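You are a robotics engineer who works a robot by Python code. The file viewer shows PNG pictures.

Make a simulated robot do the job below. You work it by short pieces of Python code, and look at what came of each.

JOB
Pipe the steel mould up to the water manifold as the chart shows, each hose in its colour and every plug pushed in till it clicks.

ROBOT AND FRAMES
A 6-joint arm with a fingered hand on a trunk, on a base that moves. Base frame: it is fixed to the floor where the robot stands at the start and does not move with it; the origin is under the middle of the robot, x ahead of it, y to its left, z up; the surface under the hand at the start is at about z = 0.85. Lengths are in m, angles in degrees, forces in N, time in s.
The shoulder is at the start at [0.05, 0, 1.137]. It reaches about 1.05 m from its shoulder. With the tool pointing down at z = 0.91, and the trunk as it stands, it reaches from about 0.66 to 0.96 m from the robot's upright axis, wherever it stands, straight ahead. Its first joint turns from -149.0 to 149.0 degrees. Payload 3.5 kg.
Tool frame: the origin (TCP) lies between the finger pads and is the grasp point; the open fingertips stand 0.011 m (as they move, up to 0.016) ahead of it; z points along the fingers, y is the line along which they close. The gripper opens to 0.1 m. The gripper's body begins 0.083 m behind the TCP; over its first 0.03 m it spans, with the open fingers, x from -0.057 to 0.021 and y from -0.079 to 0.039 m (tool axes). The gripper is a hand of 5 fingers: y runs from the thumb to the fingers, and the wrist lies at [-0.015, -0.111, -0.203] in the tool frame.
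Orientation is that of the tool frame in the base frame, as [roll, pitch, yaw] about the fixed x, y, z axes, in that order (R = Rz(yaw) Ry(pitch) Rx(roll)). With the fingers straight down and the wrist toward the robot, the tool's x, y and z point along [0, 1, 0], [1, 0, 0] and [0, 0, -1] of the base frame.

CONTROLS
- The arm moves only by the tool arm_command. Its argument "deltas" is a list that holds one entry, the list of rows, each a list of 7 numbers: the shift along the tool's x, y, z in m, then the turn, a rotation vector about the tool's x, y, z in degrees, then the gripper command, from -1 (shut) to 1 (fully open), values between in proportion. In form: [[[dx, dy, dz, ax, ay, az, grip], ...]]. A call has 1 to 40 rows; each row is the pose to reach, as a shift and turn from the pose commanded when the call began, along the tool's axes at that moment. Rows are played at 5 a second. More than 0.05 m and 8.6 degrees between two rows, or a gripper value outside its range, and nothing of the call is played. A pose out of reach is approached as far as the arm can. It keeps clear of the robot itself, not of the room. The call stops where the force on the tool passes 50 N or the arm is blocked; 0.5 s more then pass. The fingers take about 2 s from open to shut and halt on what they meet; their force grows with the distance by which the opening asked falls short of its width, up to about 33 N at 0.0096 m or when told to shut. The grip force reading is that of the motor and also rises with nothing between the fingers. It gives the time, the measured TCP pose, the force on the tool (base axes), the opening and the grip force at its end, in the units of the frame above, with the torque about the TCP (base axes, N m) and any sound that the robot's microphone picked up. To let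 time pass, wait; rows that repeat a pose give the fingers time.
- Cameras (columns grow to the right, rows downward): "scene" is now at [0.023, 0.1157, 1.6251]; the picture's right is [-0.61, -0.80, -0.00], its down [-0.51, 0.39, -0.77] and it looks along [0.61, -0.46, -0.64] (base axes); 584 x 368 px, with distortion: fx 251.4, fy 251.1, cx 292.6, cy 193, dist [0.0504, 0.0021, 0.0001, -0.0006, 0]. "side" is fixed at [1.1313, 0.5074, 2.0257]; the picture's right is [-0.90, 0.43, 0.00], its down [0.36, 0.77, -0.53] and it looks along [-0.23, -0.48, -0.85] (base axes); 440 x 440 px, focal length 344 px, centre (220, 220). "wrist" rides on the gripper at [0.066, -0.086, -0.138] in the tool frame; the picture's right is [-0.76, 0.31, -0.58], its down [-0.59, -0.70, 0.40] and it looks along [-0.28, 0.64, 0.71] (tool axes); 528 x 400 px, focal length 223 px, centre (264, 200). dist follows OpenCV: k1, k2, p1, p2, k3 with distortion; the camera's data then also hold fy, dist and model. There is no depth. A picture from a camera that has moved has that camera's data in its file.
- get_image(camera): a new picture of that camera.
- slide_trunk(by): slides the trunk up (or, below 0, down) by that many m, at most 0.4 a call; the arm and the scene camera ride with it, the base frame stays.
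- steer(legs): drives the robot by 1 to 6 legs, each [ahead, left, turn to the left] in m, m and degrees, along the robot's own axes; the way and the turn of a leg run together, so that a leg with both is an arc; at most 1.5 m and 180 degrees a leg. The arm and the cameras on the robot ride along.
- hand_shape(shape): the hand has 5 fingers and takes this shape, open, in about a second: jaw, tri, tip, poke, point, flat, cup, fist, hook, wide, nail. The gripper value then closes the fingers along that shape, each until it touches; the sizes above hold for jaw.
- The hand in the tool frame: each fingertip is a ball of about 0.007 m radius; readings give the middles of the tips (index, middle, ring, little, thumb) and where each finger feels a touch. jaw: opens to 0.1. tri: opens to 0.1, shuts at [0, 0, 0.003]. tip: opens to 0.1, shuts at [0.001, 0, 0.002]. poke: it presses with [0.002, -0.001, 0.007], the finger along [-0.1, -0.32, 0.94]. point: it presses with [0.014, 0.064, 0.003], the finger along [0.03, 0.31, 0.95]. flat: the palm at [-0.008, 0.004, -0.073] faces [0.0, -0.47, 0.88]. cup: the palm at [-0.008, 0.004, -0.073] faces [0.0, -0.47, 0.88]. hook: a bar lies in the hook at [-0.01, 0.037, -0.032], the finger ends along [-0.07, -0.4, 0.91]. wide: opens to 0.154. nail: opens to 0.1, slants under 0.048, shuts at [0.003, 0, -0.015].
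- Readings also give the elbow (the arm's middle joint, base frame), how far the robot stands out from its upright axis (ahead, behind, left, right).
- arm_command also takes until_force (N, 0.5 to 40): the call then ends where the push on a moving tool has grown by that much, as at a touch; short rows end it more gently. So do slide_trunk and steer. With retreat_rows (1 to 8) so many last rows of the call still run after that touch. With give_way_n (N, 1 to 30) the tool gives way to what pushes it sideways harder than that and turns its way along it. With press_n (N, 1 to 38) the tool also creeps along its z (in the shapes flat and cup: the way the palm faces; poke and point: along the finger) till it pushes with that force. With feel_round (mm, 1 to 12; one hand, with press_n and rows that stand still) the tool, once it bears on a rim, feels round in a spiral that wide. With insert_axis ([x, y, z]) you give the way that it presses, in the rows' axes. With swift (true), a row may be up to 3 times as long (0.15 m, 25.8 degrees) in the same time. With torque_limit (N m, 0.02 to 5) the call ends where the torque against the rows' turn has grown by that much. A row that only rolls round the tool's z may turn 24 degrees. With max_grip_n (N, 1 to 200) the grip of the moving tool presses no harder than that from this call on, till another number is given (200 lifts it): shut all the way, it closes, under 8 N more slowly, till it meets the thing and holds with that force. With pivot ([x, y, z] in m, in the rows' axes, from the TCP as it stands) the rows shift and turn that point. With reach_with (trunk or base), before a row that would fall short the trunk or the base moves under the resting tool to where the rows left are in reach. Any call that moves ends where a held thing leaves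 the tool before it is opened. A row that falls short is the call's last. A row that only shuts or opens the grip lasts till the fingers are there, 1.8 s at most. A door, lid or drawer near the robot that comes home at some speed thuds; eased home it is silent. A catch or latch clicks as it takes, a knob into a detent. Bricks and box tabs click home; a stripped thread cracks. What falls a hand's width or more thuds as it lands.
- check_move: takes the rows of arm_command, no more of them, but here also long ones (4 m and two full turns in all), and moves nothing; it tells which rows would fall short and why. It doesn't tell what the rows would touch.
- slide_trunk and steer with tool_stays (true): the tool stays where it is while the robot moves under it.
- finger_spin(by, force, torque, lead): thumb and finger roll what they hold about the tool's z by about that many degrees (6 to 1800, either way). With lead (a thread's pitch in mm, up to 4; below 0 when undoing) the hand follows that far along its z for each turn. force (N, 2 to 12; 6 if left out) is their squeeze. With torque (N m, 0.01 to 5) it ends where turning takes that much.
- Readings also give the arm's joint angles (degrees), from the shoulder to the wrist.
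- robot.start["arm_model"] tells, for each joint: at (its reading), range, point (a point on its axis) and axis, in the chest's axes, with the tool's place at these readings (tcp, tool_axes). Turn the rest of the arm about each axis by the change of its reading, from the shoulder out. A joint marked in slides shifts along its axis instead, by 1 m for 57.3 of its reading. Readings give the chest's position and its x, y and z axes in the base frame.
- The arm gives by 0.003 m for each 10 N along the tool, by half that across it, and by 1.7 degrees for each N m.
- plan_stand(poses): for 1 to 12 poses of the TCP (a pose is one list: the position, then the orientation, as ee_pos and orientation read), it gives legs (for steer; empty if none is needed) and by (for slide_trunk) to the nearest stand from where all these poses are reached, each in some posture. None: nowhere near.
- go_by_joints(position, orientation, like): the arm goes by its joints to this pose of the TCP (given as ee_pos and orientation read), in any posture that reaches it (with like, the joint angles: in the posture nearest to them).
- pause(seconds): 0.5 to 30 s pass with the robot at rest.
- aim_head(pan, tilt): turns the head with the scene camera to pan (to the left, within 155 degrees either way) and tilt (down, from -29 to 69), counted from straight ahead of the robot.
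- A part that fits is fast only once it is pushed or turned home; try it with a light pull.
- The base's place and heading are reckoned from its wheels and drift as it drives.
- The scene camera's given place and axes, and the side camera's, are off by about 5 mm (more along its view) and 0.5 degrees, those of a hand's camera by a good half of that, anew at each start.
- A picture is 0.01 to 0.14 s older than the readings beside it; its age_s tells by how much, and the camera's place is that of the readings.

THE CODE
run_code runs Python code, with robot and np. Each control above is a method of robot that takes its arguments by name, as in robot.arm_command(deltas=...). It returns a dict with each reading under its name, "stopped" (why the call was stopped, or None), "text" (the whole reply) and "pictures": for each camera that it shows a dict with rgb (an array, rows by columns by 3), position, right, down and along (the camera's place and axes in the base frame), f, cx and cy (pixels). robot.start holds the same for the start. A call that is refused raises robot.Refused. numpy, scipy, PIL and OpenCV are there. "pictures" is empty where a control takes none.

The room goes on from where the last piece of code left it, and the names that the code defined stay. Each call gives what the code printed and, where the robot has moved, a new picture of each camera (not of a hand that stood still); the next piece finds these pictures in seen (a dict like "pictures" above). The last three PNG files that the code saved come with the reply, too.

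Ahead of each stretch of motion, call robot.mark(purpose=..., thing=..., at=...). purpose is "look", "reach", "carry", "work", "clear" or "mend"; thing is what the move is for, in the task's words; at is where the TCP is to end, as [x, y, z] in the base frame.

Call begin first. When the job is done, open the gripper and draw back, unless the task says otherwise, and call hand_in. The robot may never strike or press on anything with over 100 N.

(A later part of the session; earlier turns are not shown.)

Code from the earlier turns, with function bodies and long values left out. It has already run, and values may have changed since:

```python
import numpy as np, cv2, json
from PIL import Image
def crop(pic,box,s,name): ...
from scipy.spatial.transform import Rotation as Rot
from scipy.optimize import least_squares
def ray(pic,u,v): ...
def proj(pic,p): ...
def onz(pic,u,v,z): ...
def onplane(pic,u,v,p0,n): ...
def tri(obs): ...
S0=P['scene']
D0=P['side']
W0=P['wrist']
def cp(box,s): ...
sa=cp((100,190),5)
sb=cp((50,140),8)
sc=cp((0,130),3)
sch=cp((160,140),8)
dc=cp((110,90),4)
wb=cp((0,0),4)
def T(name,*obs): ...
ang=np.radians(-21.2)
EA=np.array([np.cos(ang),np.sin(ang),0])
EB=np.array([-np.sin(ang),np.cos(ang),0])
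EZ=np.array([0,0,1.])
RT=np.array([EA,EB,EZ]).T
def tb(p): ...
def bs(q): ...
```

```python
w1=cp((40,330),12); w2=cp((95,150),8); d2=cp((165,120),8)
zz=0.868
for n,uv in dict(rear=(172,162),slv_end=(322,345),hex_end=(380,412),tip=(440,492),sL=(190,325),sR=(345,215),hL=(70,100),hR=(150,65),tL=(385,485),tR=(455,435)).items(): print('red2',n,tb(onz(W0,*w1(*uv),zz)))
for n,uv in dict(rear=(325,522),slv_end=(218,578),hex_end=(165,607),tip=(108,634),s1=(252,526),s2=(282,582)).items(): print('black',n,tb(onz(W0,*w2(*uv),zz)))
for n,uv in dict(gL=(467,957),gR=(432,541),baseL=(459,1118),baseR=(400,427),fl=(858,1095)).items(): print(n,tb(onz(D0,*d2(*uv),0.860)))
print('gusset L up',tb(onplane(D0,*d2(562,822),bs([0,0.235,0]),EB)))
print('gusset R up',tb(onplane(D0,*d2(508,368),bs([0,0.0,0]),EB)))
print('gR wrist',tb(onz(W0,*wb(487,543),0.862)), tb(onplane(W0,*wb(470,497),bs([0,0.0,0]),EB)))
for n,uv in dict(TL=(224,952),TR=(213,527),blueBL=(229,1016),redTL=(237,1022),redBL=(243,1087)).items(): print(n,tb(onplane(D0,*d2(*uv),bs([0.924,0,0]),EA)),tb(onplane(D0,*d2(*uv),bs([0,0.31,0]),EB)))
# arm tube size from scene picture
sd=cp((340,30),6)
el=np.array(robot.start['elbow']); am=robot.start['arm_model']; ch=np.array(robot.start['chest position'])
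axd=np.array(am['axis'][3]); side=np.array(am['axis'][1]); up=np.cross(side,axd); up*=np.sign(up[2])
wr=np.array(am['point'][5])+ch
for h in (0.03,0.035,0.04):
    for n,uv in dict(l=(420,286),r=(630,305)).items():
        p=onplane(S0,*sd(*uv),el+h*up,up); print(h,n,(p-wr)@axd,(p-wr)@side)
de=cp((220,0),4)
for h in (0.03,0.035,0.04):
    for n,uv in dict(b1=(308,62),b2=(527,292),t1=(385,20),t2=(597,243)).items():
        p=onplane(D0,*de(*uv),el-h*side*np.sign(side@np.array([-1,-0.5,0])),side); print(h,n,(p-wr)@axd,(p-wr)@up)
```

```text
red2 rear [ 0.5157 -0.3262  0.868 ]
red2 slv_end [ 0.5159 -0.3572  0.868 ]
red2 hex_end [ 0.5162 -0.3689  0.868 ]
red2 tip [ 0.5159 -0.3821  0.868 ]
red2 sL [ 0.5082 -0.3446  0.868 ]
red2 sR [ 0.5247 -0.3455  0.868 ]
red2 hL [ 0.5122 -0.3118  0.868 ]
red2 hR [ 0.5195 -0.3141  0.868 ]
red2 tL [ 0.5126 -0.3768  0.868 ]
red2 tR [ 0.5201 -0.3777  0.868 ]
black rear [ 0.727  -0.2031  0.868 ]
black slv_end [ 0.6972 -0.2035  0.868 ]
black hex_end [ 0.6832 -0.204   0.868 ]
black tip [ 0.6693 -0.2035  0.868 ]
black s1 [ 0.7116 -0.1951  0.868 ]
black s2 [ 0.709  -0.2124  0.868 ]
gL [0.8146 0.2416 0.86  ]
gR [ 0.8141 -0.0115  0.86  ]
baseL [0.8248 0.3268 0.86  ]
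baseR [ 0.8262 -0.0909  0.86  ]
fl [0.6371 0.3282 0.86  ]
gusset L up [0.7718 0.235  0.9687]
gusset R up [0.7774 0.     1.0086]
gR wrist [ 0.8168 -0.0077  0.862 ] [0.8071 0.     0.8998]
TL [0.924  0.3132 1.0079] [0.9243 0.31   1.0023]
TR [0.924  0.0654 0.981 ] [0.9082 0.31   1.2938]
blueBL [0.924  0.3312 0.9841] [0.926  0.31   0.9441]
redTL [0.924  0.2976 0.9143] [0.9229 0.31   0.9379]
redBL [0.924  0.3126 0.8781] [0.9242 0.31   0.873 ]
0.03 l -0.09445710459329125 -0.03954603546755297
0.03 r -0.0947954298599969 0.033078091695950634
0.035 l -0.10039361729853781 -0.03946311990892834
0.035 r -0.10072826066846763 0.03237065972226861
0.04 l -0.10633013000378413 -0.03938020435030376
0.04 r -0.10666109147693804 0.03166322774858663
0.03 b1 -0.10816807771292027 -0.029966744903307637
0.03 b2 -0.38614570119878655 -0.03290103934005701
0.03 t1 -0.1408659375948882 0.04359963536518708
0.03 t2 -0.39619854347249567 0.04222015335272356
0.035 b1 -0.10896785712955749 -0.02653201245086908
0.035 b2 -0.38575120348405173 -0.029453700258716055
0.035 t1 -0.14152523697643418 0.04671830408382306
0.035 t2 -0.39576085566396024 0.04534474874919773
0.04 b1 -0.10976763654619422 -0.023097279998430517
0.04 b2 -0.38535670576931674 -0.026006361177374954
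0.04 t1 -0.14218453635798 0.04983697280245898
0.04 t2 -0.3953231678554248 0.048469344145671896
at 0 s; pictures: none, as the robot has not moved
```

```python
AM=robot.start['arm_model']
q0=np.array(AM['at']);PT=np.array(AM['point']);AX=np.array(AM['axis']);TCP0=np.array(AM['tcp']);TA0=np.array(AM['tool_axes']).T
def fk(q):
    R=np.eye(3);t=np.zeros(3)
    for i in range(7):
        d=np.radians(q[i]-q0[i])
        if i==2: continue
        ax=AX[i]/np.linalg.norm(AX[i])
        if AM['slides'][i]: t=t+R@(ax*d)
        else:
            Ri=Rot.from_rotvec(ax*d).as_matrix(); t=t+R@(PT[i]-Ri@PT[i]); R=R@Ri
    return R@TCP0+t,R@TA0
IDX=[0,1,3,4,5,6]
def ik(p,R,qs):
    def f(x):
        q=np.zeros(7);q[IDX]=x;pp,RR=fk(q)
        return np.r_[pp-p,0.2*Rot.from_matrix(RR@R.T).as_rotvec()]
    s=least_squares(f,np.array(qs,float)[IDX],method='lm');q=np.zeros(7);q[IDX]=s.x
    return q,np.abs(s.fun).max()
def Rz(a): return Rot.from_euler('z',a,degrees=True).as_matrix()
def Rx(a): return Rot.from_euler('x',a,degrees=True).as_matrix()
def Ry(a): return Rot.from_euler('y',a,degrees=True).as_matrix()
RA0=np.array([[1,0,0],[0,-1,0],[0,0,-1.]]).T
def handR(yaw,roll,tilt):
    # table frame. yaw: plug direction; roll>0: hand leans to the plug's left; tilt>0: hand leans back
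    return Rz(yaw)@Rx(-roll)@Ry(-tilt)@RA0
WR=np.array([-0.015,-0.111,-0.203]);CAM=np.array([0.066,-0.086,-0.138])
def caps(a,b,r,n=5): return [(np.array(a)+(np.array(b)-np.array(a))*t,r) for t in np.linspace(0,1,n)]
HS={}
HS['cam']=[(CAM,0.02),(CAM-0.012*np.array([-0.28,0.64,0.71]),0.022)]+caps(CAM,[0,-0.085,-0.165],0.012)
HS['wrist']=[(WR,0.04)]+caps(WR,[-0.015,-0.06,-0.135],0.03)
HS['palm']=sum([caps([x*0.7-0.004,-0.055,-0.125],[x,0.02,-0.072],0.016) for x in(0.006,-0.01,-0.026,-0.042)],[])
HS['fing']=sum([caps([x,0.025,-0.07],[x,0.042,-0.03],0.009)+caps([x,0.042,-0.03],[x,y,z],0.008) for x,y,z in((0.007,0.02,0.001),(-0.011,0.02,0.004),(-0.028,0.056,0),(-0.045,0.054,-0.02))],[])
HS['thumb']=caps([0,-0.02,0.003],[0.003,-0.04,-0.03],0.009)+caps([0.003,-0.04,-0.03],[0.006,-0.055,-0.095],0.016)
HSP={k:(np.array([s[0] for s in v]),np.array([s[1] for s in v])) for k,v in HS.items()}
def dbox(p,lo,hi):
    c=(np.array(lo)+hi)/2;h=(np.array(hi)-lo)/2;q=np.abs(p-c)-h
    return np.linalg.norm(np.maximum(q,0),axis=-1)+np.minimum(q.max(-1),0)
def dseg2(p,a,b):
    a=np.array(a);b=np.array(b);t=np.clip((p-a)@(b-a)/((b-a)@(b-a)),0,1);return np.linalg.norm(p-a-t[:,None]*(b-a),axis=1)
def dchart(p):
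    d2_=dseg2(p[:,[0,2]],[0.637,0.858],[0.785,1.121]);db=np.maximum(np.maximum(p[:,1]-0.327,-0.091-p[:,1]),0)
    return np.hypot(d2_,db)-0.002
def dguss(p):
    o=[]
    for bb in(0.242,-0.011):
        q=p[:,[0,2]];d=dseg2(q,[0.816,0.858],[0.757,1.07])
        ins=(q[:,0]<0.816-(q[:,1]-0.858)*0.278)&(q[:,0]>0.637+(q[:,1]-0.858)*0.563)
        d=np.where(ins,0,d);o.append(np.hypot(d,p[:,1]-bb)-0.002)
    return np.minimum(*o)
OBS={'chart':dchart,'gusset':dguss,'table':lambda p:p[:,2]-0.86,
 'manif':lambda p:np.minimum(dbox(p,[0.924,0.09,0.858],[0.965,0.312,1.006]),dbox(p,[0.963,0.083,0.858],[0.97,0.318,1.023])),
 'mould':lambda p:np.minimum(dbox(p,[0.93,0.40,0.858],[1.10,0.697,1.024]),dbox(p,[0.923,0.393,1.005],[1.10,0.704,1.026])),
 'wall':lambda p:1.135-p[:,0]}
def clear(p,R,sh,verbose=False,extra=None):
    res={}
    parts={k:(p+v[0]@R.T,v[1]) for k,v in HSP.items()}
    w=p+R@WR;d=(sh-w);L=np.linalg.norm(d);d/=L
    s=np.cross(d,EZ);s/=np.linalg.norm(s);u=np.cross(s,d)
    pts=[];rs=[]
    for t in np.arange(0.03,0.1,0.015): pts.append(w+d*t);rs.append(0.036)
    for t in np.arange(0.105,L,0.012):
        h=0.030 if L-t>0.4 else 0.040
        for i,j in((1,1),(1,-1),(-1,1),(-1,-1),(0,-1),(1,0),(-1,0)): pts.append(w+d*t+h*(i*s+j*u));rs.append(0.008)
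    parts['arm']=(np.array(pts),np.array(rs))
    ob=dict(OBS);ob.update(extra or {})
    for k,(pp,rr) in parts.items():
        for o,f in ob.items(): res[k+'-'+o]=float((f(pp)-rr).min())
    return res,L
def worst(res,n=4,skip=()): return [(k,round(v,4)) for k,v in sorted(res.items(),key=lambda x:x[1]) if k not in skip][:n]
port=np.array([0.924,0.163,0.905])
for tilt in (10,15,20,25,30):
  for roll in (20,30,40,50,60):
    R=handR(0,roll,tilt);best=None
    for sa_ in (0.22,):
      for sz in (1.06,1.137,1.21):
        w=port+[-0.03,0,0]+R@WR
        sb_=w[1]+np.sqrt(0.795**2-(w[0]-sa_)**2-(w[2]-sz)**2); sh=np.array([sa_,sb_,sz])
        r1,_=clear(port+[-0.03,0,0],R,sh);r2,_=clear(port+[-0.05,0,0],R,sh)
        r={k:min(r1[k],r2[k]) for k in r1};m=min(r.values())
        if best is None or m>best[0]: best=(m,sh,worst(r,3))
    print(tilt,roll,best[1],best[2])
```

```text
10 20 [0.22   0.8274 1.06  ] [('cam-manif', -0.0119), ('arm-chart', 0.0138), ('fing-manif', 0.0149)]
10 30 [0.22   0.8488 1.06  ] [('cam-manif', -0.0208), ('fing-manif', 0.0149), ('thumb-manif', 0.0163)]
10 40 [0.22   0.8617 1.06  ] [('cam-manif', -0.0084), ('palm-gusset', 0.0147), ('fing-manif', 0.0149)]
10 50 [0.22   0.8649 1.06  ] [('cam-manif', -0.0008), ('palm-gusset', 0.0103), ('fing-manif', 0.0149)]
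10 60 [0.22   0.8578 1.06  ] [('cam-manif', 0.0016), ('wrist-table', 0.0075), ('palm-gusset', 0.0076)]
15 20 [0.22   0.8463 1.06  ] [('cam-manif', -0.0089), ('arm-chart', 0.0056), ('palm-gusset', 0.0132)]
15 30 [0.22   0.8668 1.06  ] [('cam-manif', -0.0179), ('palm-gusset', 0.0077), ('fing-manif', 0.015)]
15 40 [0.22   0.8789 1.06  ] [('cam-manif', -0.0063), ('palm-gusset', 0.0068), ('fing-manif', 0.015)]
15 50 [0.22   0.8816 1.06  ] [('cam-manif', 0.0016), ('palm-gusset', 0.0021), ('fing-manif', 0.015)]
15 60 [0.22   0.8744 1.06  ] [('palm-gusset', -0.0014), ('cam-manif', 0.0043), ('wrist-table', 0.005)]
20 20 [0.22   0.8628 1.06  ] [('arm-chart', -0.0037), ('cam-manif', -0.0002), ('wrist-chart', 0.0019)]
20 30 [0.22   0.8819 1.06  ] [('cam-manif', -0.0047), ('palm-gusset', -0.0018), ('wrist-gusset', 0.0136)]
20 40 [0.22  0.893 1.06 ] [('palm-gusset', -0.0031), ('cam-manif', 0.0012), ('fing-manif', 0.0151)]
20 50 [0.22  0.895 1.06 ] [('palm-gusset', -0.0042), ('cam-manif', 0.0075), ('fing-manif', 0.0151)]
20 60 [0.22   0.8875 1.06  ] [('palm-gusset', -0.0094), ('wrist-table', 0.0017), ('thumb-table', 0.009)]
25 20 [0.22   0.8768 1.06  ] [('arm-chart', -0.0115), ('wrist-chart', -0.0084), ('palm-gusset', -0.0073)]
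25 30 [0.22   0.8944 1.06  ] [('palm-gusset', -0.0096), ('wrist-gusset', 0.0045), ('cam-manif', 0.0086)]
25 40 [0.22   0.9042 1.06  ] [('palm-gusset', -0.0126), ('wrist-gusset', 0.0118), ('cam-manif', 0.0123)]
25 50 [0.22   0.9052 1.06  ] [('palm-gusset', -0.0076), ('fing-manif', 0.0152), ('thumb-table', 0.0167)]
25 60 [0.22   0.8972 1.06  ] [('palm-gusset', -0.0112), ('wrist-table', -0.0023), ('arm-table', 0.0078)]
30 20 [0.22   0.8886 1.06  ] [('arm-chart', -0.0176), ('wrist-chart', -0.0172), ('palm-gusset', -0.014)]
30 30 [0.22   0.9043 1.06  ] [('palm-gusset', -0.0099), ('wrist-gusset', -0.0031), ('wrist-chart', 0.0007)]
30 40 [0.22   0.9125 1.06  ] [('palm-gusset', -0.0176), ('wrist-gusset', 0.0054), ('fing-manif', 0.0154)]
30 50 [0.22   0.9124 1.06  ] [('palm-gusset', -0.0132), ('wrist-gusset', 0.0114), ('fing-manif', 0.0154)]
30 60 [0.22   0.9038 1.06  ] [('palm-gusset', -0.0105), ('wrist-table', -0.007), ('arm-table', 0.0033)]
at 0 s; pictures: none, as the robot has not moved
```

```python
from scipy.spatial.transform import Slerp
from scipy.interpolate import PchipInterpolator
class St: pass
G=St(); G.r=robot.start; G.grip=1.0; G.RT=RT.copy(); G.t=np.zeros(3); G.log=[]; G.cmd=None
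def B(q): return np.asarray(q,float)@G.RT.T+G.t       # table -> reported base frame
def Tt(p): return (np.asarray(p,float)-G.t)@G.RT
def pose(r=None):
    r=r or G.r
    return np.array(r['ee_pos'],float),Rot.from_euler('xyz',r['orientation'],degrees=True).as_matrix()
def tpose(r=None):
    p,R=pose(r);return Tt(p),G.RT.T@R
def g_of(o): return float(np.clip(o/0.05-1,-1,1))
def path(wps,start=None,v=0.04,w=7.5,ease=True):
    # wps: list of (pos_table,R_table,grip or None)
    p0,R0=start or tpose()
    Ps=[p0]+[np.array(x[0],float) for x in wps];Rs=[R0]+[x[1] for x in wps];gs=[G.grip]
    for x in wps: gs.append(gs[-1] if len(x)<3 or x[2] is None else x[2])
    d=[max(np.linalg.norm(Ps[i+1]-Ps[i])/v,np.degrees(Rot.from_matrix(Rs[i+1]@Rs[i].T).magnitude())/w,1e-3) for i in range(len(wps))]
    s=np.r_[0,np.cumsum(d)]
    fp=PchipInterpolator(s,np.array(Ps)) if len(s)>2 else (lambda t:Ps[0]+np.outer(t/s[-1],Ps[1]-Ps[0]))
    fr=Slerp(s,Rot.from_matrix(Rs));n=int(np.ceil(s[-1]))+(2 if ease and s[-1]>1.5 else 0)
    while True:
        wv=np.ones(n)
        if ease and n>=4: wv[0]=0.5;wv[-1]=0.35;wv[-2]=0.75
        t=np.clip(np.cumsum(wv)/wv.sum()*s[-1],0,s[-1]);pp=fp(t);rr=fr(t)
        dp=np.linalg.norm(np.diff(np.vstack([p0,pp]),axis=0),axis=1).max()
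        al=Rot.concatenate([Rot.from_matrix(R0),rr]);dr=np.degrees((al[1:]*al[:-1].inv()).magnitude()).max()
        if dp<0.048 and dr<8.2: break
        n+=1
    return [(pp[i],rr[i].as_matrix(),float(np.interp(t[i],s,gs))) for i in range(n)]
def rows_of(pl,start=None):
    p0,R0=start or tpose()
    return [[*map(float,R0.T@(p-p0)),*map(float,np.degrees(Rot.from_matrix(R0.T@R).as_rotvec())),float(g)] for p,R,g in pl]
def ypr(R):
    M=R@RA0.T; x=M[:,0]
    a=Rot.from_matrix(M).as_euler('ZXY',degrees=True); return np.array([a[0],-a[1],-a[2]])
def show(r):
    p,R=tpose(r)
    print('t',r['clock'],'stop',r['stopped'],'TCP(table)',p,'yaw/roll/tilt',ypr(R).round(1),'F',(np.array(r['force'])@G.RT).round(1),'open',r['opening'],'gf',r['gripper_force'],'q',r['joint angles'])
    for k in r:
        if k not in robot.start or k in(): print('  ',k,r[k])
def upd(r):
    G.r=r;G.log.append((r,G.RT.copy(),G.t.copy()));show(r);return r
def run(pl,**kw):
    rows=rows_of(pl);assert len(rows)<=40,len(rows)
    r=robot.arm_command(deltas=[rows],**kw);G.grip=pl[-1][2];return upd(r)
def mark(pu,th,q): robot.mark(purpose=pu,thing=th,at=[round(float(x),4) for x in B(q)])
def sim(pl,chest=None,extra=None,skip=('fing-table','thumb-table'),every=1,qs=None,pr=True):
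    c=np.array(G.r['chest position']) if chest is None else B(chest)
    Rc=np.array(G.r['chest axes']).T
    q=np.array(G.r['joint angles'] if qs is None else qs,float);sh=Tt(c+Rc@PT[1]);tot={}
    for i,(p,R,g) in enumerate(pl):
        q,e=ik(Rc.T@(B(p)-c),Rc.T@G.RT@R,q);res,L=clear(p,R,sh,extra=extra)
        for k,v in res.items(): tot[k]=min(tot.get(k,9),v)
        if pr and (i%every==0 or i==len(pl)-1): print(i,p.round(3),q[IDX].round(0),round(e,4),worst(res,2,skip))
    print('worst',worst(tot,5,skip));return q
Rk=handR(180,0,10)
pl=path([([0.712,-0.2035,0.96],Rk,g_of(0.04))])
sim(pl,every=2)
print(robot.check_move(deltas=[rows_of(pl+path([([0.712,-0.2035,0.872],Rk)],start=pl[-1][:2]))])['text'])
```

```text
0 [ 0.662 -0.355  1.244] [ 61. 115.  15.  33. -96. -55.] 0.0 [('arm-table', 0.2345), ('fing-chart', 0.2874)]
2 [ 0.672 -0.325  1.188] [ 59. 110.  15.  36. -99. -65.] 0.0 [('fing-chart', 0.2274), ('arm-table', 0.2323)]
4 [ 0.682 -0.295  1.132] [  56.  105.   15.   37. -103.  -74.] 0.0 [('fing-chart', 0.1741), ('palm-chart', 0.2051)]
6 [ 0.692 -0.265  1.075] [  53.  101.   16.   37. -107.  -84.] 0.0 [('fing-chart', 0.1272), ('palm-chart', 0.1587)]
8 [ 0.702 -0.235  1.019] [  50.   96.   17.   35. -110.  -94.] 0.0 [('fing-chart', 0.0873), ('palm-chart', 0.115)]
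10 [ 0.71  -0.209  0.97 ] [  47.   92.   18.   33. -113. -103.] 0.0 [('fing-chart', 0.0632), ('palm-chart', 0.0805)]
11 [ 0.712 -0.204  0.96 ] [  46.   91.   18.   32. -114. -104.] 0.0 [('fing-chart', 0.0595), ('palm-chart', 0.0745)]
worst [('fing-chart', 0.0595), ('palm-chart', 0.0745), ('thumb-chart', 0.1225), ('fing-gusset', 0.1265), ('wrist-chart', 0.1412)]
would fall short: row 2, 3, 4, 5, 6, 7, 8, 9, 10, 11, 12, 13, 14, 15, 16, 17 (row 2: the arm would meet the robot's body; short by 0.019 m and 4.0 degrees; the last pose is in reach with the trunk moved by 0.05 m; with reach_with the robot looks for a place from which the rows are in reach)
fingertips at the last pose, as now bent (base frame): [[0.605, -0.393, 0.874], [0.621, -0.397, 0.867], [0.637, -0.403, 0.868], [0.653, -0.414, 0.886], [0.57, -0.501, 0.87]]
at 0 s; pictures: scene, wrist, side
```

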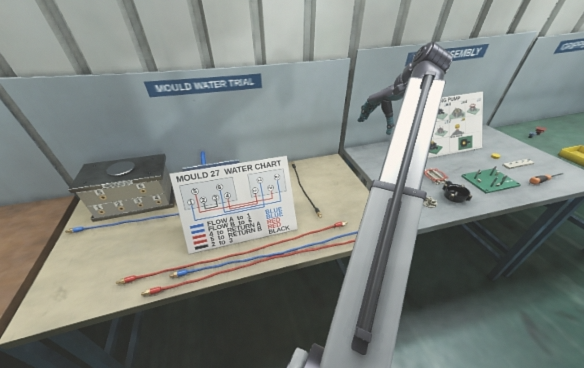

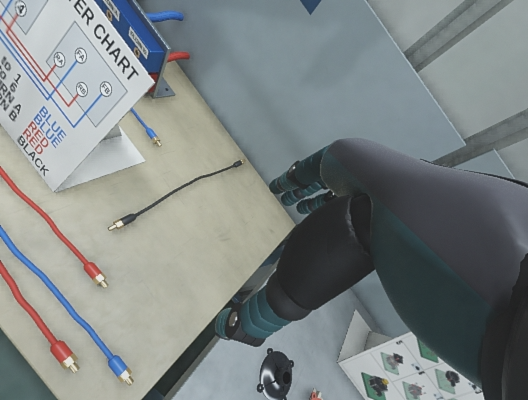

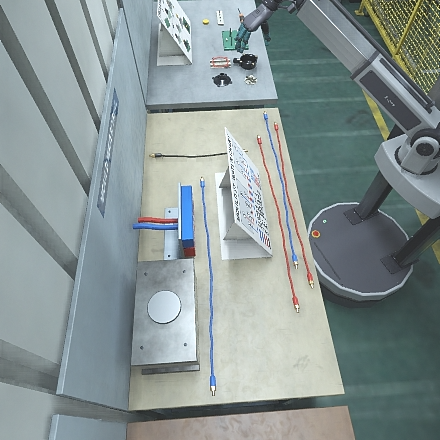

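```python
import re
def jpl(qs):
    c=np.array(G.r['chest position']);Rc=np.array(G.r['chest axes']).T
    o=[]
    for q in qs:
        p,R=fk(q);o.append((Tt(c+Rc@p),G.RT.T@Rc@R,G.grip))
    return o
qc=np.array(G.r['joint angles'],float)
LIM={}
for j7 in list(range(-170,171,20)):
    qs=[]
    a=qc.copy();a[5]=-70
    for t in (0.5,1): qs.append(qc+(a-qc)*t)
    b=a.copy();b[6]=j7
    for t in np.linspace(0,1,7)[1:]: qs.append(a+(b-a)*t)
    j6s=np.arange(-73,-115.5,-2.)
    for j6 in j6s:
        c=b.copy();c[5]=j6;qs.append(c)
    r=robot.check_move(deltas=[rows_of(jpl(qs))])
    m=re.search(r'would fall short: row (\d+)',r['text'])
    LIM[j7]=qs[int(m.group(1))-1][5] if m else -116
    print(j7,LIM[j7],r['text'].split('\n')[0][-170:] if m else 'ok')
```

```text
-170 -116 ok
-150 -116 ok
-130 -116 ok
-110 -111.0  short by 0.005 m and 1.0 degrees; the last pose is in reach with the trunk moved by 0.05 m; with reach_with the robot looks for a place from which the rows are in reach)
-90 -95.0  from here; it does with the tool turned by [-22.0, -20.0, 4.0] degrees about the base axes; with reach_with the robot looks for a place from which the rows are in reach)
-70 -89.0 eaches the last pose from here; it does with the base -0.212 m ahead and -0.212 to the left; with reach_with the robot looks for a place from which the rows are in reach)
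-50 -107.0 to the left; it does with the tool turned by [11.0, -9.0, -5.0] degrees about the base axes; with reach_with the robot looks for a place from which the rows are in reach)
-30 -116 ok
-10 -116 ok
10 -116 ok
30 -116 ok
50 -116 ok
70 -116 ok
90 -116 ok
110 -116 ok
130 -70.0 lder); short by 0.017 m and 270.0 degrees; another posture of the arm reaches the last pose; with reach_with the robot looks for a place from which the rows are in reach)
150 -70.0 lder); short by 0.018 m and 260.0 degrees; another posture of the arm reaches the last pose; with reach_with the robot looks for a place from which the rows are in reach)
170 -70.0 ulder); short by 0.02 m and 264.0 degrees; another posture of the arm reaches the last pose; with reach_with the robot looks for a place from which the rows are in reach)
at 0 s; pictures: scene, wrist, side
```

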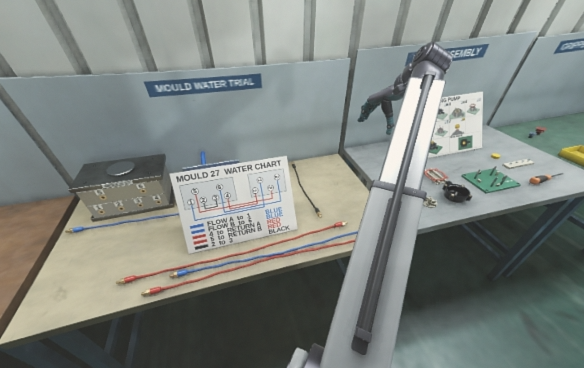

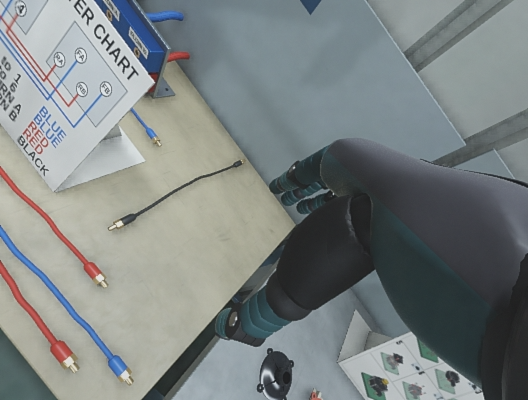

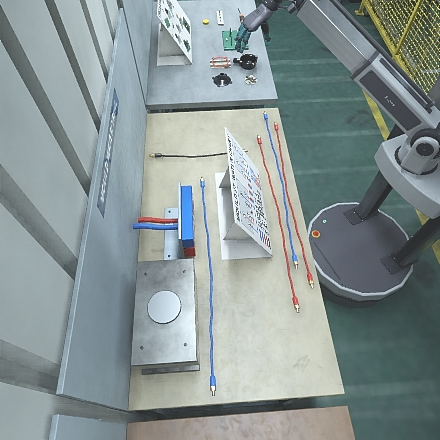

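```python
def enh(pic,box,s,name,gam=0.5):
    im=pic['rgb'][box[1]:box[3],box[0]:box[2]].astype(float)/255
    im=(im**gam*255).astype(np.uint8); Image.fromarray(im).resize((im.shape[1]*s,im.shape[0]*s),Image.BICUBIC).save(name)
enh(S0,(0,180,584,368),3,'a.png')
print('table edge',[tb(onz(S0,*sc(*uv),0.858)) for uv in((0,640),(500,512),(1050,362))])
print('table side',[tb(onz(D0,*dc(*uv),0.858)) for uv in((938,1215),(672,72),(148,96),(76,1280))])
for n,uv in dict(rear=(207,262),slv_end=(181,262),hex_end=(168,263),tip=(157,263)).items(): print('black far',n,tb(onz(D0,*dc(*uv),0.867)))
for n,uv in dict(rear=(1107,128),slv_end=(1170,95),tip=(1203,78)).items(): print('black far w',n,tb(onz(W0,*w2(*uv),0.867)))
def camlim(j7): return -np.interp(j7,[-125,-110,-90,-70,-50,-38],[115,108,92,86,103,115])
sh0=np.array([0,0,0.])
for tilt,roll,base in((15,0,(0.185,-0.29,1.137)),(15,-5,(0.185,-0.25,1.137)),(12,-5,(0.2,-0.25,1.137))):
    pl=[(np.array([1.071,-0.205,z]),handR(0,roll,tilt),0) for z in(0.95,0.872)]
    sim(pl,chest=base,qs=[0,90,0,18,0,-80,90])
```

```text
table edge [array([0.4824, 0.7815, 0.858 ]), array([0.4722, 0.3834, 0.858 ]), array([ 0.4835, -0.2492,  0.858 ])]
table side [array([0.4867, 0.8006, 0.858 ]), array([ 0.4826, -0.4948,  0.858 ]), array([ 1.1397, -0.4972,  0.858 ]), array([1.1387, 0.7978, 0.858 ])]
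black far rear [ 1.0597 -0.206   0.867 ]
black far slv_end [ 1.0889 -0.2081  0.867 ]
black far hex_end [ 1.1035 -0.2076  0.867 ]
black far tip [ 1.1159 -0.2085  0.867 ]
black far w rear [ 1.057  -0.2042  0.867 ]
black far w slv_end [ 1.0979 -0.2039  0.867 ]
black far w tip [ 1.1205 -0.2038  0.867 ]
0 [ 1.071 -0.205  0.95 ] [  8.  90.  18. -39. -86. 109.] 0.0 [('cam-wall', 0.0129), ('arm-chart', 0.0132)]
1 [ 1.071 -0.205  0.872] [  8.  85.  18. -40. -82. 113.] 0.0 [('cam-wall', 0.0129), ('arm-chart', 0.0132)]
worst [('cam-wall', 0.0129), ('arm-chart', 0.0132), ('fing-wall', 0.049), ('thumb-wall', 0.0529), ('palm-table', 0.0547)]
0 [ 1.071 -0.205  0.95 ] [ 12.  91.  17. -34. -84. 106.] 0.0 [('cam-wall', 0.0129), ('arm-chart', 0.0138)]
1 [ 1.071 -0.205  0.872] [ 12.  85.  17. -35. -79. 109.] 0.0 [('cam-wall', 0.0129), ('arm-chart', 0.0138)]
worst [('cam-wall', 0.0129), ('arm-chart', 0.0138), ('fing-wall', 0.049), ('palm-table', 0.0527), ('thumb-wall', 0.0529)]
0 [ 1.071 -0.205  0.95 ] [ 12.  91.  17. -33. -86. 104.] 0.0 [('cam-wall', 0.0046), ('arm-chart', 0.0155)]
1 [ 1.071 -0.205  0.872] [ 12.  86.  17. -34. -82. 107.] 0.0 [('cam-wall', 0.0046), ('arm-chart', 0.0157)]
worst [('cam-wall', 0.0046), ('arm-chart', 0.0155), ('fing-wall', 0.0489), ('thumb-wall', 0.0513), ('palm-table', 0.0557)]
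at 0 s; pictures: a.png
```

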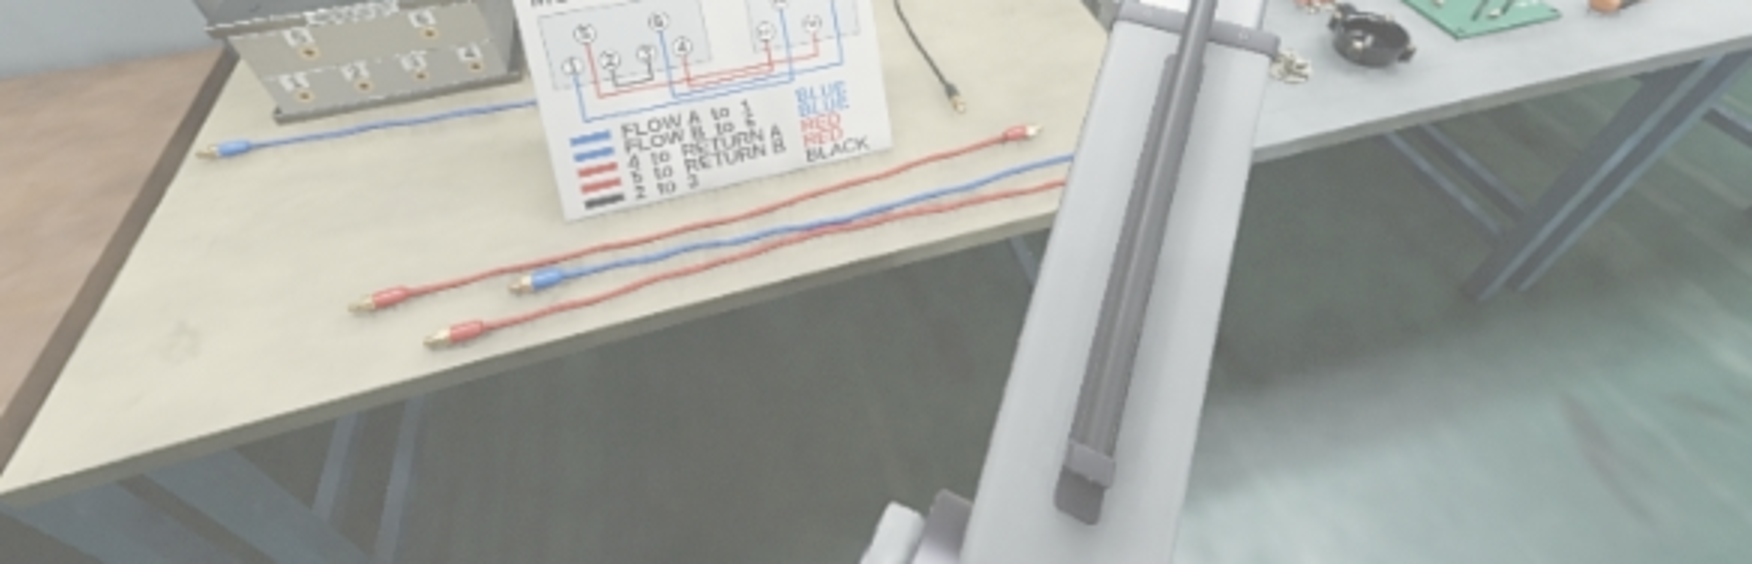

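```python
def drive(a,b,turn=0,via=None,**kw):
    x,y,h=G.r['robot x, y, heading'];legs=[];cur=np.array([x,y,0.])
    for q in (via or [])+[(a,b)]:
        tg=B([q[0],q[1],0]);d=Rz(-h)@(tg-cur);legs.append([float(d[0]),float(d[1]),0.]);cur=tg
    legs[-1][2]=turn
    r=robot.steer(legs=legs,**kw);upd(r);print('base(table)',Tt([*r['robot x, y, heading'][:2],0]),r['robot x, y, heading'],'chest',Tt(r['chest position']));return r
mark('reach','black hose',[0.845,-0.69,1.258])
r=drive(0.185,-0.325)
print(r['text'])
```

```text
t 2.7 stop None TCP(table) [ 0.8437 -0.686   1.2601] yaw/roll/tilt [111.1   0.1   0.1] F [-1.5  0.9 -0.6] open 0.0999 gf 0.1 q [61.3, 115.7, 0.0, 15.4, 32.1, -95.0, -52.4]
base(table) [ 0.1855 -0.3212  0.    ] [0.0568, -0.3666, 0.2] chest [ 0.1829 -0.3232  1.1379]
clock: 2.7
ee_pos: [0.5385, -0.9447, 1.2601]
orientation: [179.9, -0.1, 89.9]
force: [-1.1, 1.4, -0.6]
torque: [0.03, -0.02, 0.0]
opening: 0.0999
gripper_force: 0.1
shape: jaw
fingertips: [[0.0055, 0.0559, -0.0008], [-0.0104, 0.0571, 0.0042], [-0.0276, 0.0565, -0.0005], [-0.043, 0.0531, -0.0208], [0.0003, -0.0579, 0.003]]
joint angles: [61.3, 115.7, 0.0, 15.4, 32.1, -95.0, -52.4]
elbow: [0.3851, -0.8798, 1.4192]
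trunk travel left (down, up): [-0.632, 0.078]
robot x, y, heading: [0.0568, -0.3666, 0.2]
stands out: [0.555, 0.312, 0.31, 0.645]
chest position: [0.0536, -0.3675, 1.1379]
chest axes: [[1.0, 0.0004, 0.0011], [-0.0004, 1.0, 0.0008], [-0.0011, -0.0008, 1.0]]
head pan, tilt: [-37.3, 39.9]
at 3 s; pictures: scene, wrist, side
```

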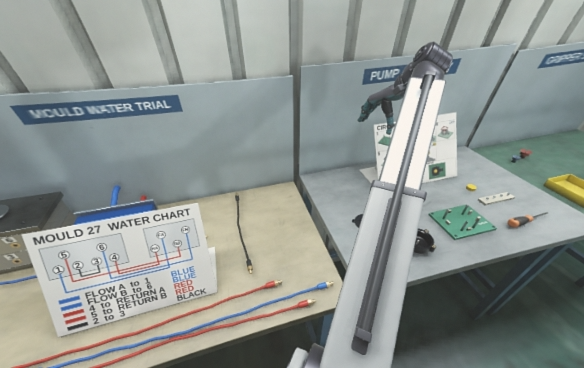

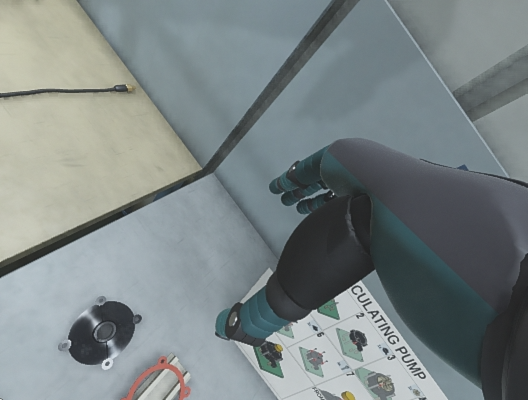

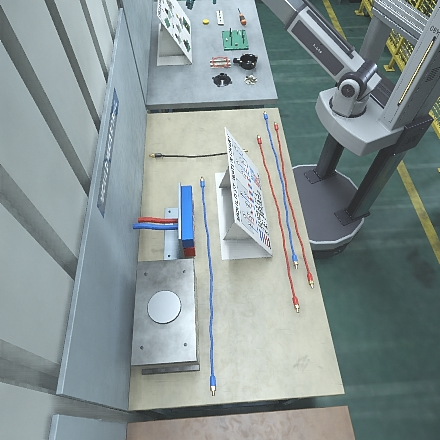

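```python
PICS=[('scene',S0,RT.copy(),np.zeros(3),robot.start),('wrist',W0,RT.copy(),np.zeros(3),robot.start)]
def keep():
    for c in('scene','wrist'):
        if c in seen: PICS.append((c,seen[c],G.RT.copy(),G.t.copy(),G.r))
keep()
LM=dict(cTL=tb([0.8489,0.019,1.1184]),cTR=tb([0.6991,-0.3684,1.1217]),cBL=tb([0.7114,0.0727,0.8579]),cBR=tb([0.5607,-0.3142,0.8621]),
 bn=[0.6693,-0.2035,0.868],bf=[1.116,-0.206,0.868],r1R=tb([0.4597,-0.4983,0.8704]),b2R=tb([0.3519,-0.6298,0.8714]),tBR=[1.1397,-0.4972,0.858])
from PIL import ImageDraw
def view(pic,box,s,name,pts=None,side=False,gam=1,grid=0):
    box=[int(x) for x in box]
    im=Image.fromarray(((pic['rgb']/255.)**gam*255).astype(np.uint8)).crop(box); im=im.resize((im.width*s,im.height*s),Image.BICUBIC);d=ImageDraw.Draw(im)
    for k,q in (pts or {}).items():
        u,v=proj(pic,bs(q) if side else B(q));x=(u+0.5-box[0])*s;y=(v+0.5-box[1])*s
        d.line([x-6,y,x+6,y],fill=(255,0,255));d.line([x,y-6,x,y+6],fill=(255,0,255));d.text((x+6,y+4),str(k),fill=(255,0,255))
    im.save(name);return cp(box[:2],s)
v1=view(seen['scene'],(0,160,350,350),4,'a.png',LM)
v2=view(seen['wrist'],(60,60,230,190),7,'b.png',LM)
```

```text
at 3 s; pictures: a.png, b.png
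```

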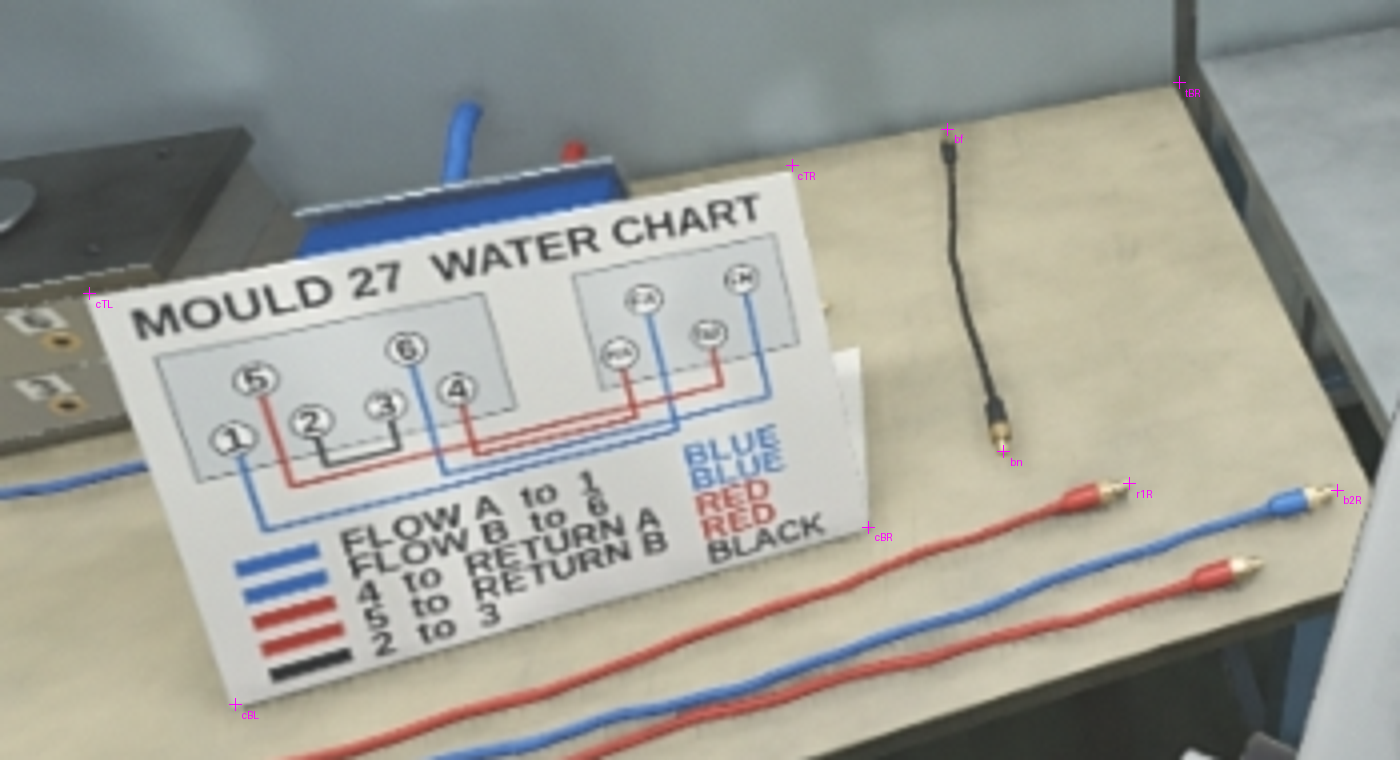

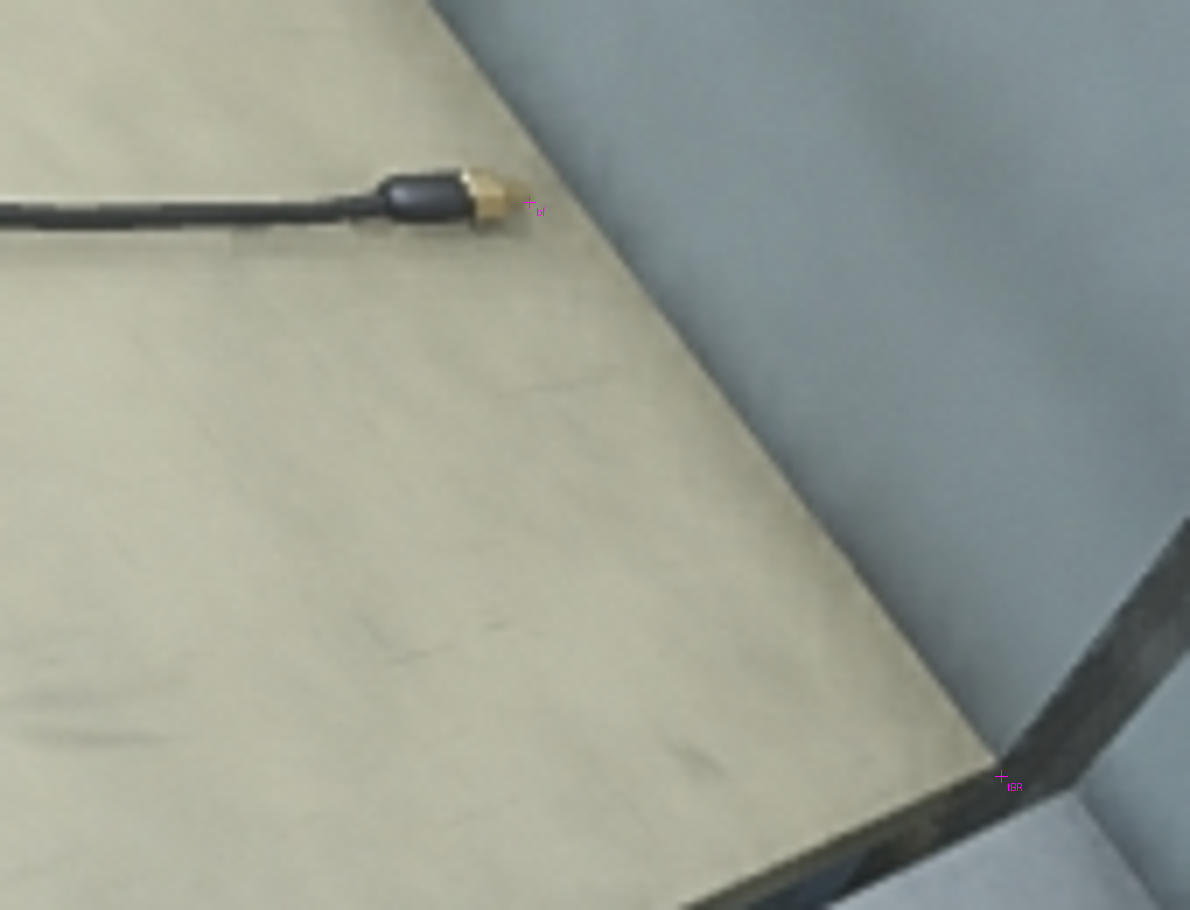

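```python
def chk(pl):
    t=robot.check_move(deltas=[rows_of(pl)])['text'].split('\n')[0];print(t);return 'fall short: row' not in t
Rk=handR(0,0,15)
pl=path([([0.97,-0.36,1.08],handR(35,0,10),g_of(0.06)),([1.06,-0.206,0.925],Rk,g_of(0.036))])
sim(pl,every=3)
if chk(pl):
    mark('reach','black hose',pl[-1][0]); r=run(pl); print(r['fingertips'])
```

```text
0 [ 0.849 -0.67   1.254] [ 60. 116.  15.  31. -93. -49.] 0.0 [('fing-wall', 0.2134), ('arm-table', 0.2369)]
3 [ 0.88  -0.576  1.214] [ 50. 114.  11.  18. -80. -23.] 0.0 [('fing-wall', 0.1928), ('palm-wall', 0.2213)]
6 [ 0.913 -0.487  1.166] [ 38. 111.   8.   1. -72.   8.] 0.0 [('fing-wall', 0.1731), ('palm-wall', 0.1898)]
9 [ 0.949 -0.404  1.112] [ 26. 106.   9. -18. -71.  42.] 0.0 [('fing-wall', 0.145), ('palm-wall', 0.1594)]
12 [ 0.987 -0.326  1.052] [ 17.  99.  11. -31. -76.  72.] 0.0 [('fing-wall', 0.1181), ('palm-wall', 0.1294)]
15 [ 1.029 -0.253  0.98 ] [ 10.  93.  14. -38. -82.  97.] 0.0 [('arm-chart', 0.058), ('cam-wall', 0.0696)]
18 [ 1.06  -0.206  0.925] [  6.  88.  18. -40. -87. 112.] 0.0 [('arm-chart', 0.0189), ('cam-wall', 0.0239)]
worst [('arm-chart', 0.0189), ('cam-wall', 0.0239), ('fing-wall', 0.06), ('thumb-wall', 0.0639), ('palm-wall', 0.0718)]
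every row is in reach
t 6.9 stop None TCP(table) [ 1.0569 -0.2023  0.9248] yaw/roll/tilt [ 0.3 -0.  15. ] F [ 0.3 -0.5  0.1] open 0.0357 gf 0.2 q [5.6, 88.5, 0.0, 17.8, -39.5, -86.7, 112.2]
   joints allow a turn about the tool's z of [10.0, -190.0]
[[0.0064, 0.0246, 0.0041], [-0.0118, 0.0259, 0.0034], [-0.0271, 0.0262, -0.0007], [-0.0428, 0.0287, -0.0119], [-0.0004, -0.0262, 0.0032]]
at 7 s; pictures: scene, wrist, side
```

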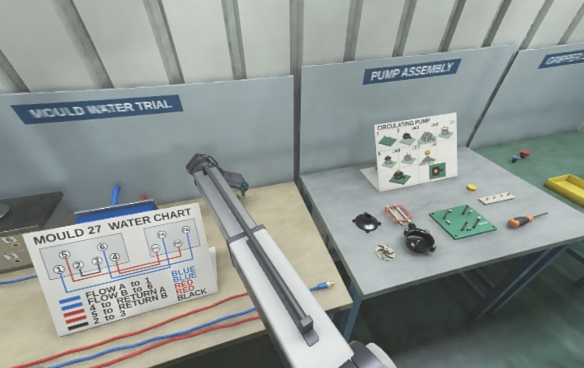

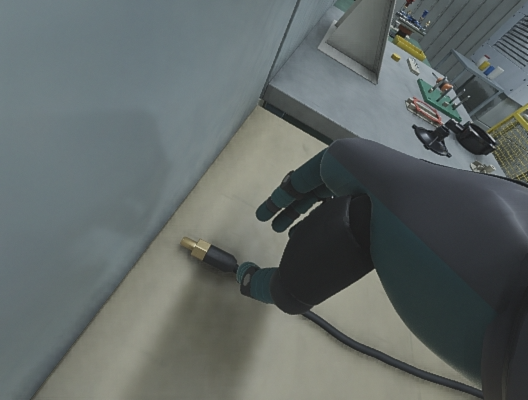

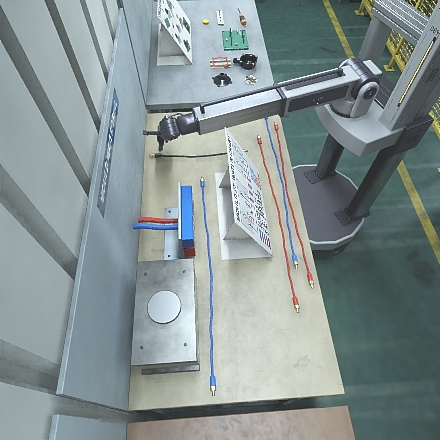

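```python
keep()
def tips(r=None):
    r=r or G.r;p,R=tpose(r);return {n:p+R@np.array(t) for n,t in zip('IMRLT',r['fingertips'])}
pts=tips();pts.update(bf=[1.116,-0.206,0.867],rear=[1.058,-0.206,0.867],tBR=LM['tBR'])
v1=view(seen['wrist'],(165,185,315,300),9,'a.png',pts,gam=0.7)
v2=view(seen['side'],(130,90,260,175),10,'b.png',dict(cam=Tt(seen['wrist']['position']),w=tpose()[0]+tpose()[1]@WR,tcp=tpose()[0]),side=True)
p,R=pose();w=seen['wrist'];print(R.T@(w['position']-p),R.T@w['right'],R.T@w['down'],R.T@w['along'])
p,R=pose(robot.start);w=W0;print(R.T@(w['position']-p),R.T@w['right'],R.T@w['down'],R.T@w['along'])
print(G.r['chest position'],G.r['chest axes'],G.r['robot x, y, heading'])
pp,RR=fk(np.array(G.r['joint angles']));print(np.array(G.r['chest position'])+np.array(G.r['chest axes']).T@pp,G.r['ee_pos'],B([1.06,-0.206,0.925]))
```

```text
[ 0.0682 -0.0868 -0.1395] [-0.757   0.3053 -0.5778] [-0.5879 -0.7039  0.3984] [-0.2851  0.6413  0.7124]
[ 0.0665 -0.0864 -0.1408] [-0.7578  0.3082 -0.5752] [-0.5885 -0.7035  0.3985] [-0.2818  0.6404  0.7144]
[0.0519, -0.3663, 1.1365] [[1.0, 0.0003, 0.0002], [-0.0003, 1.0, -0.0004], [-0.0002, 0.0004, 1.0]] [0.0567, -0.3662, 0.2]
[ 0.9119 -0.5704  0.9233] [0.9122, -0.5708, 0.9248] [ 0.9138 -0.5754  0.925 ]
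at 7 s; pictures: a.png, b.png
```

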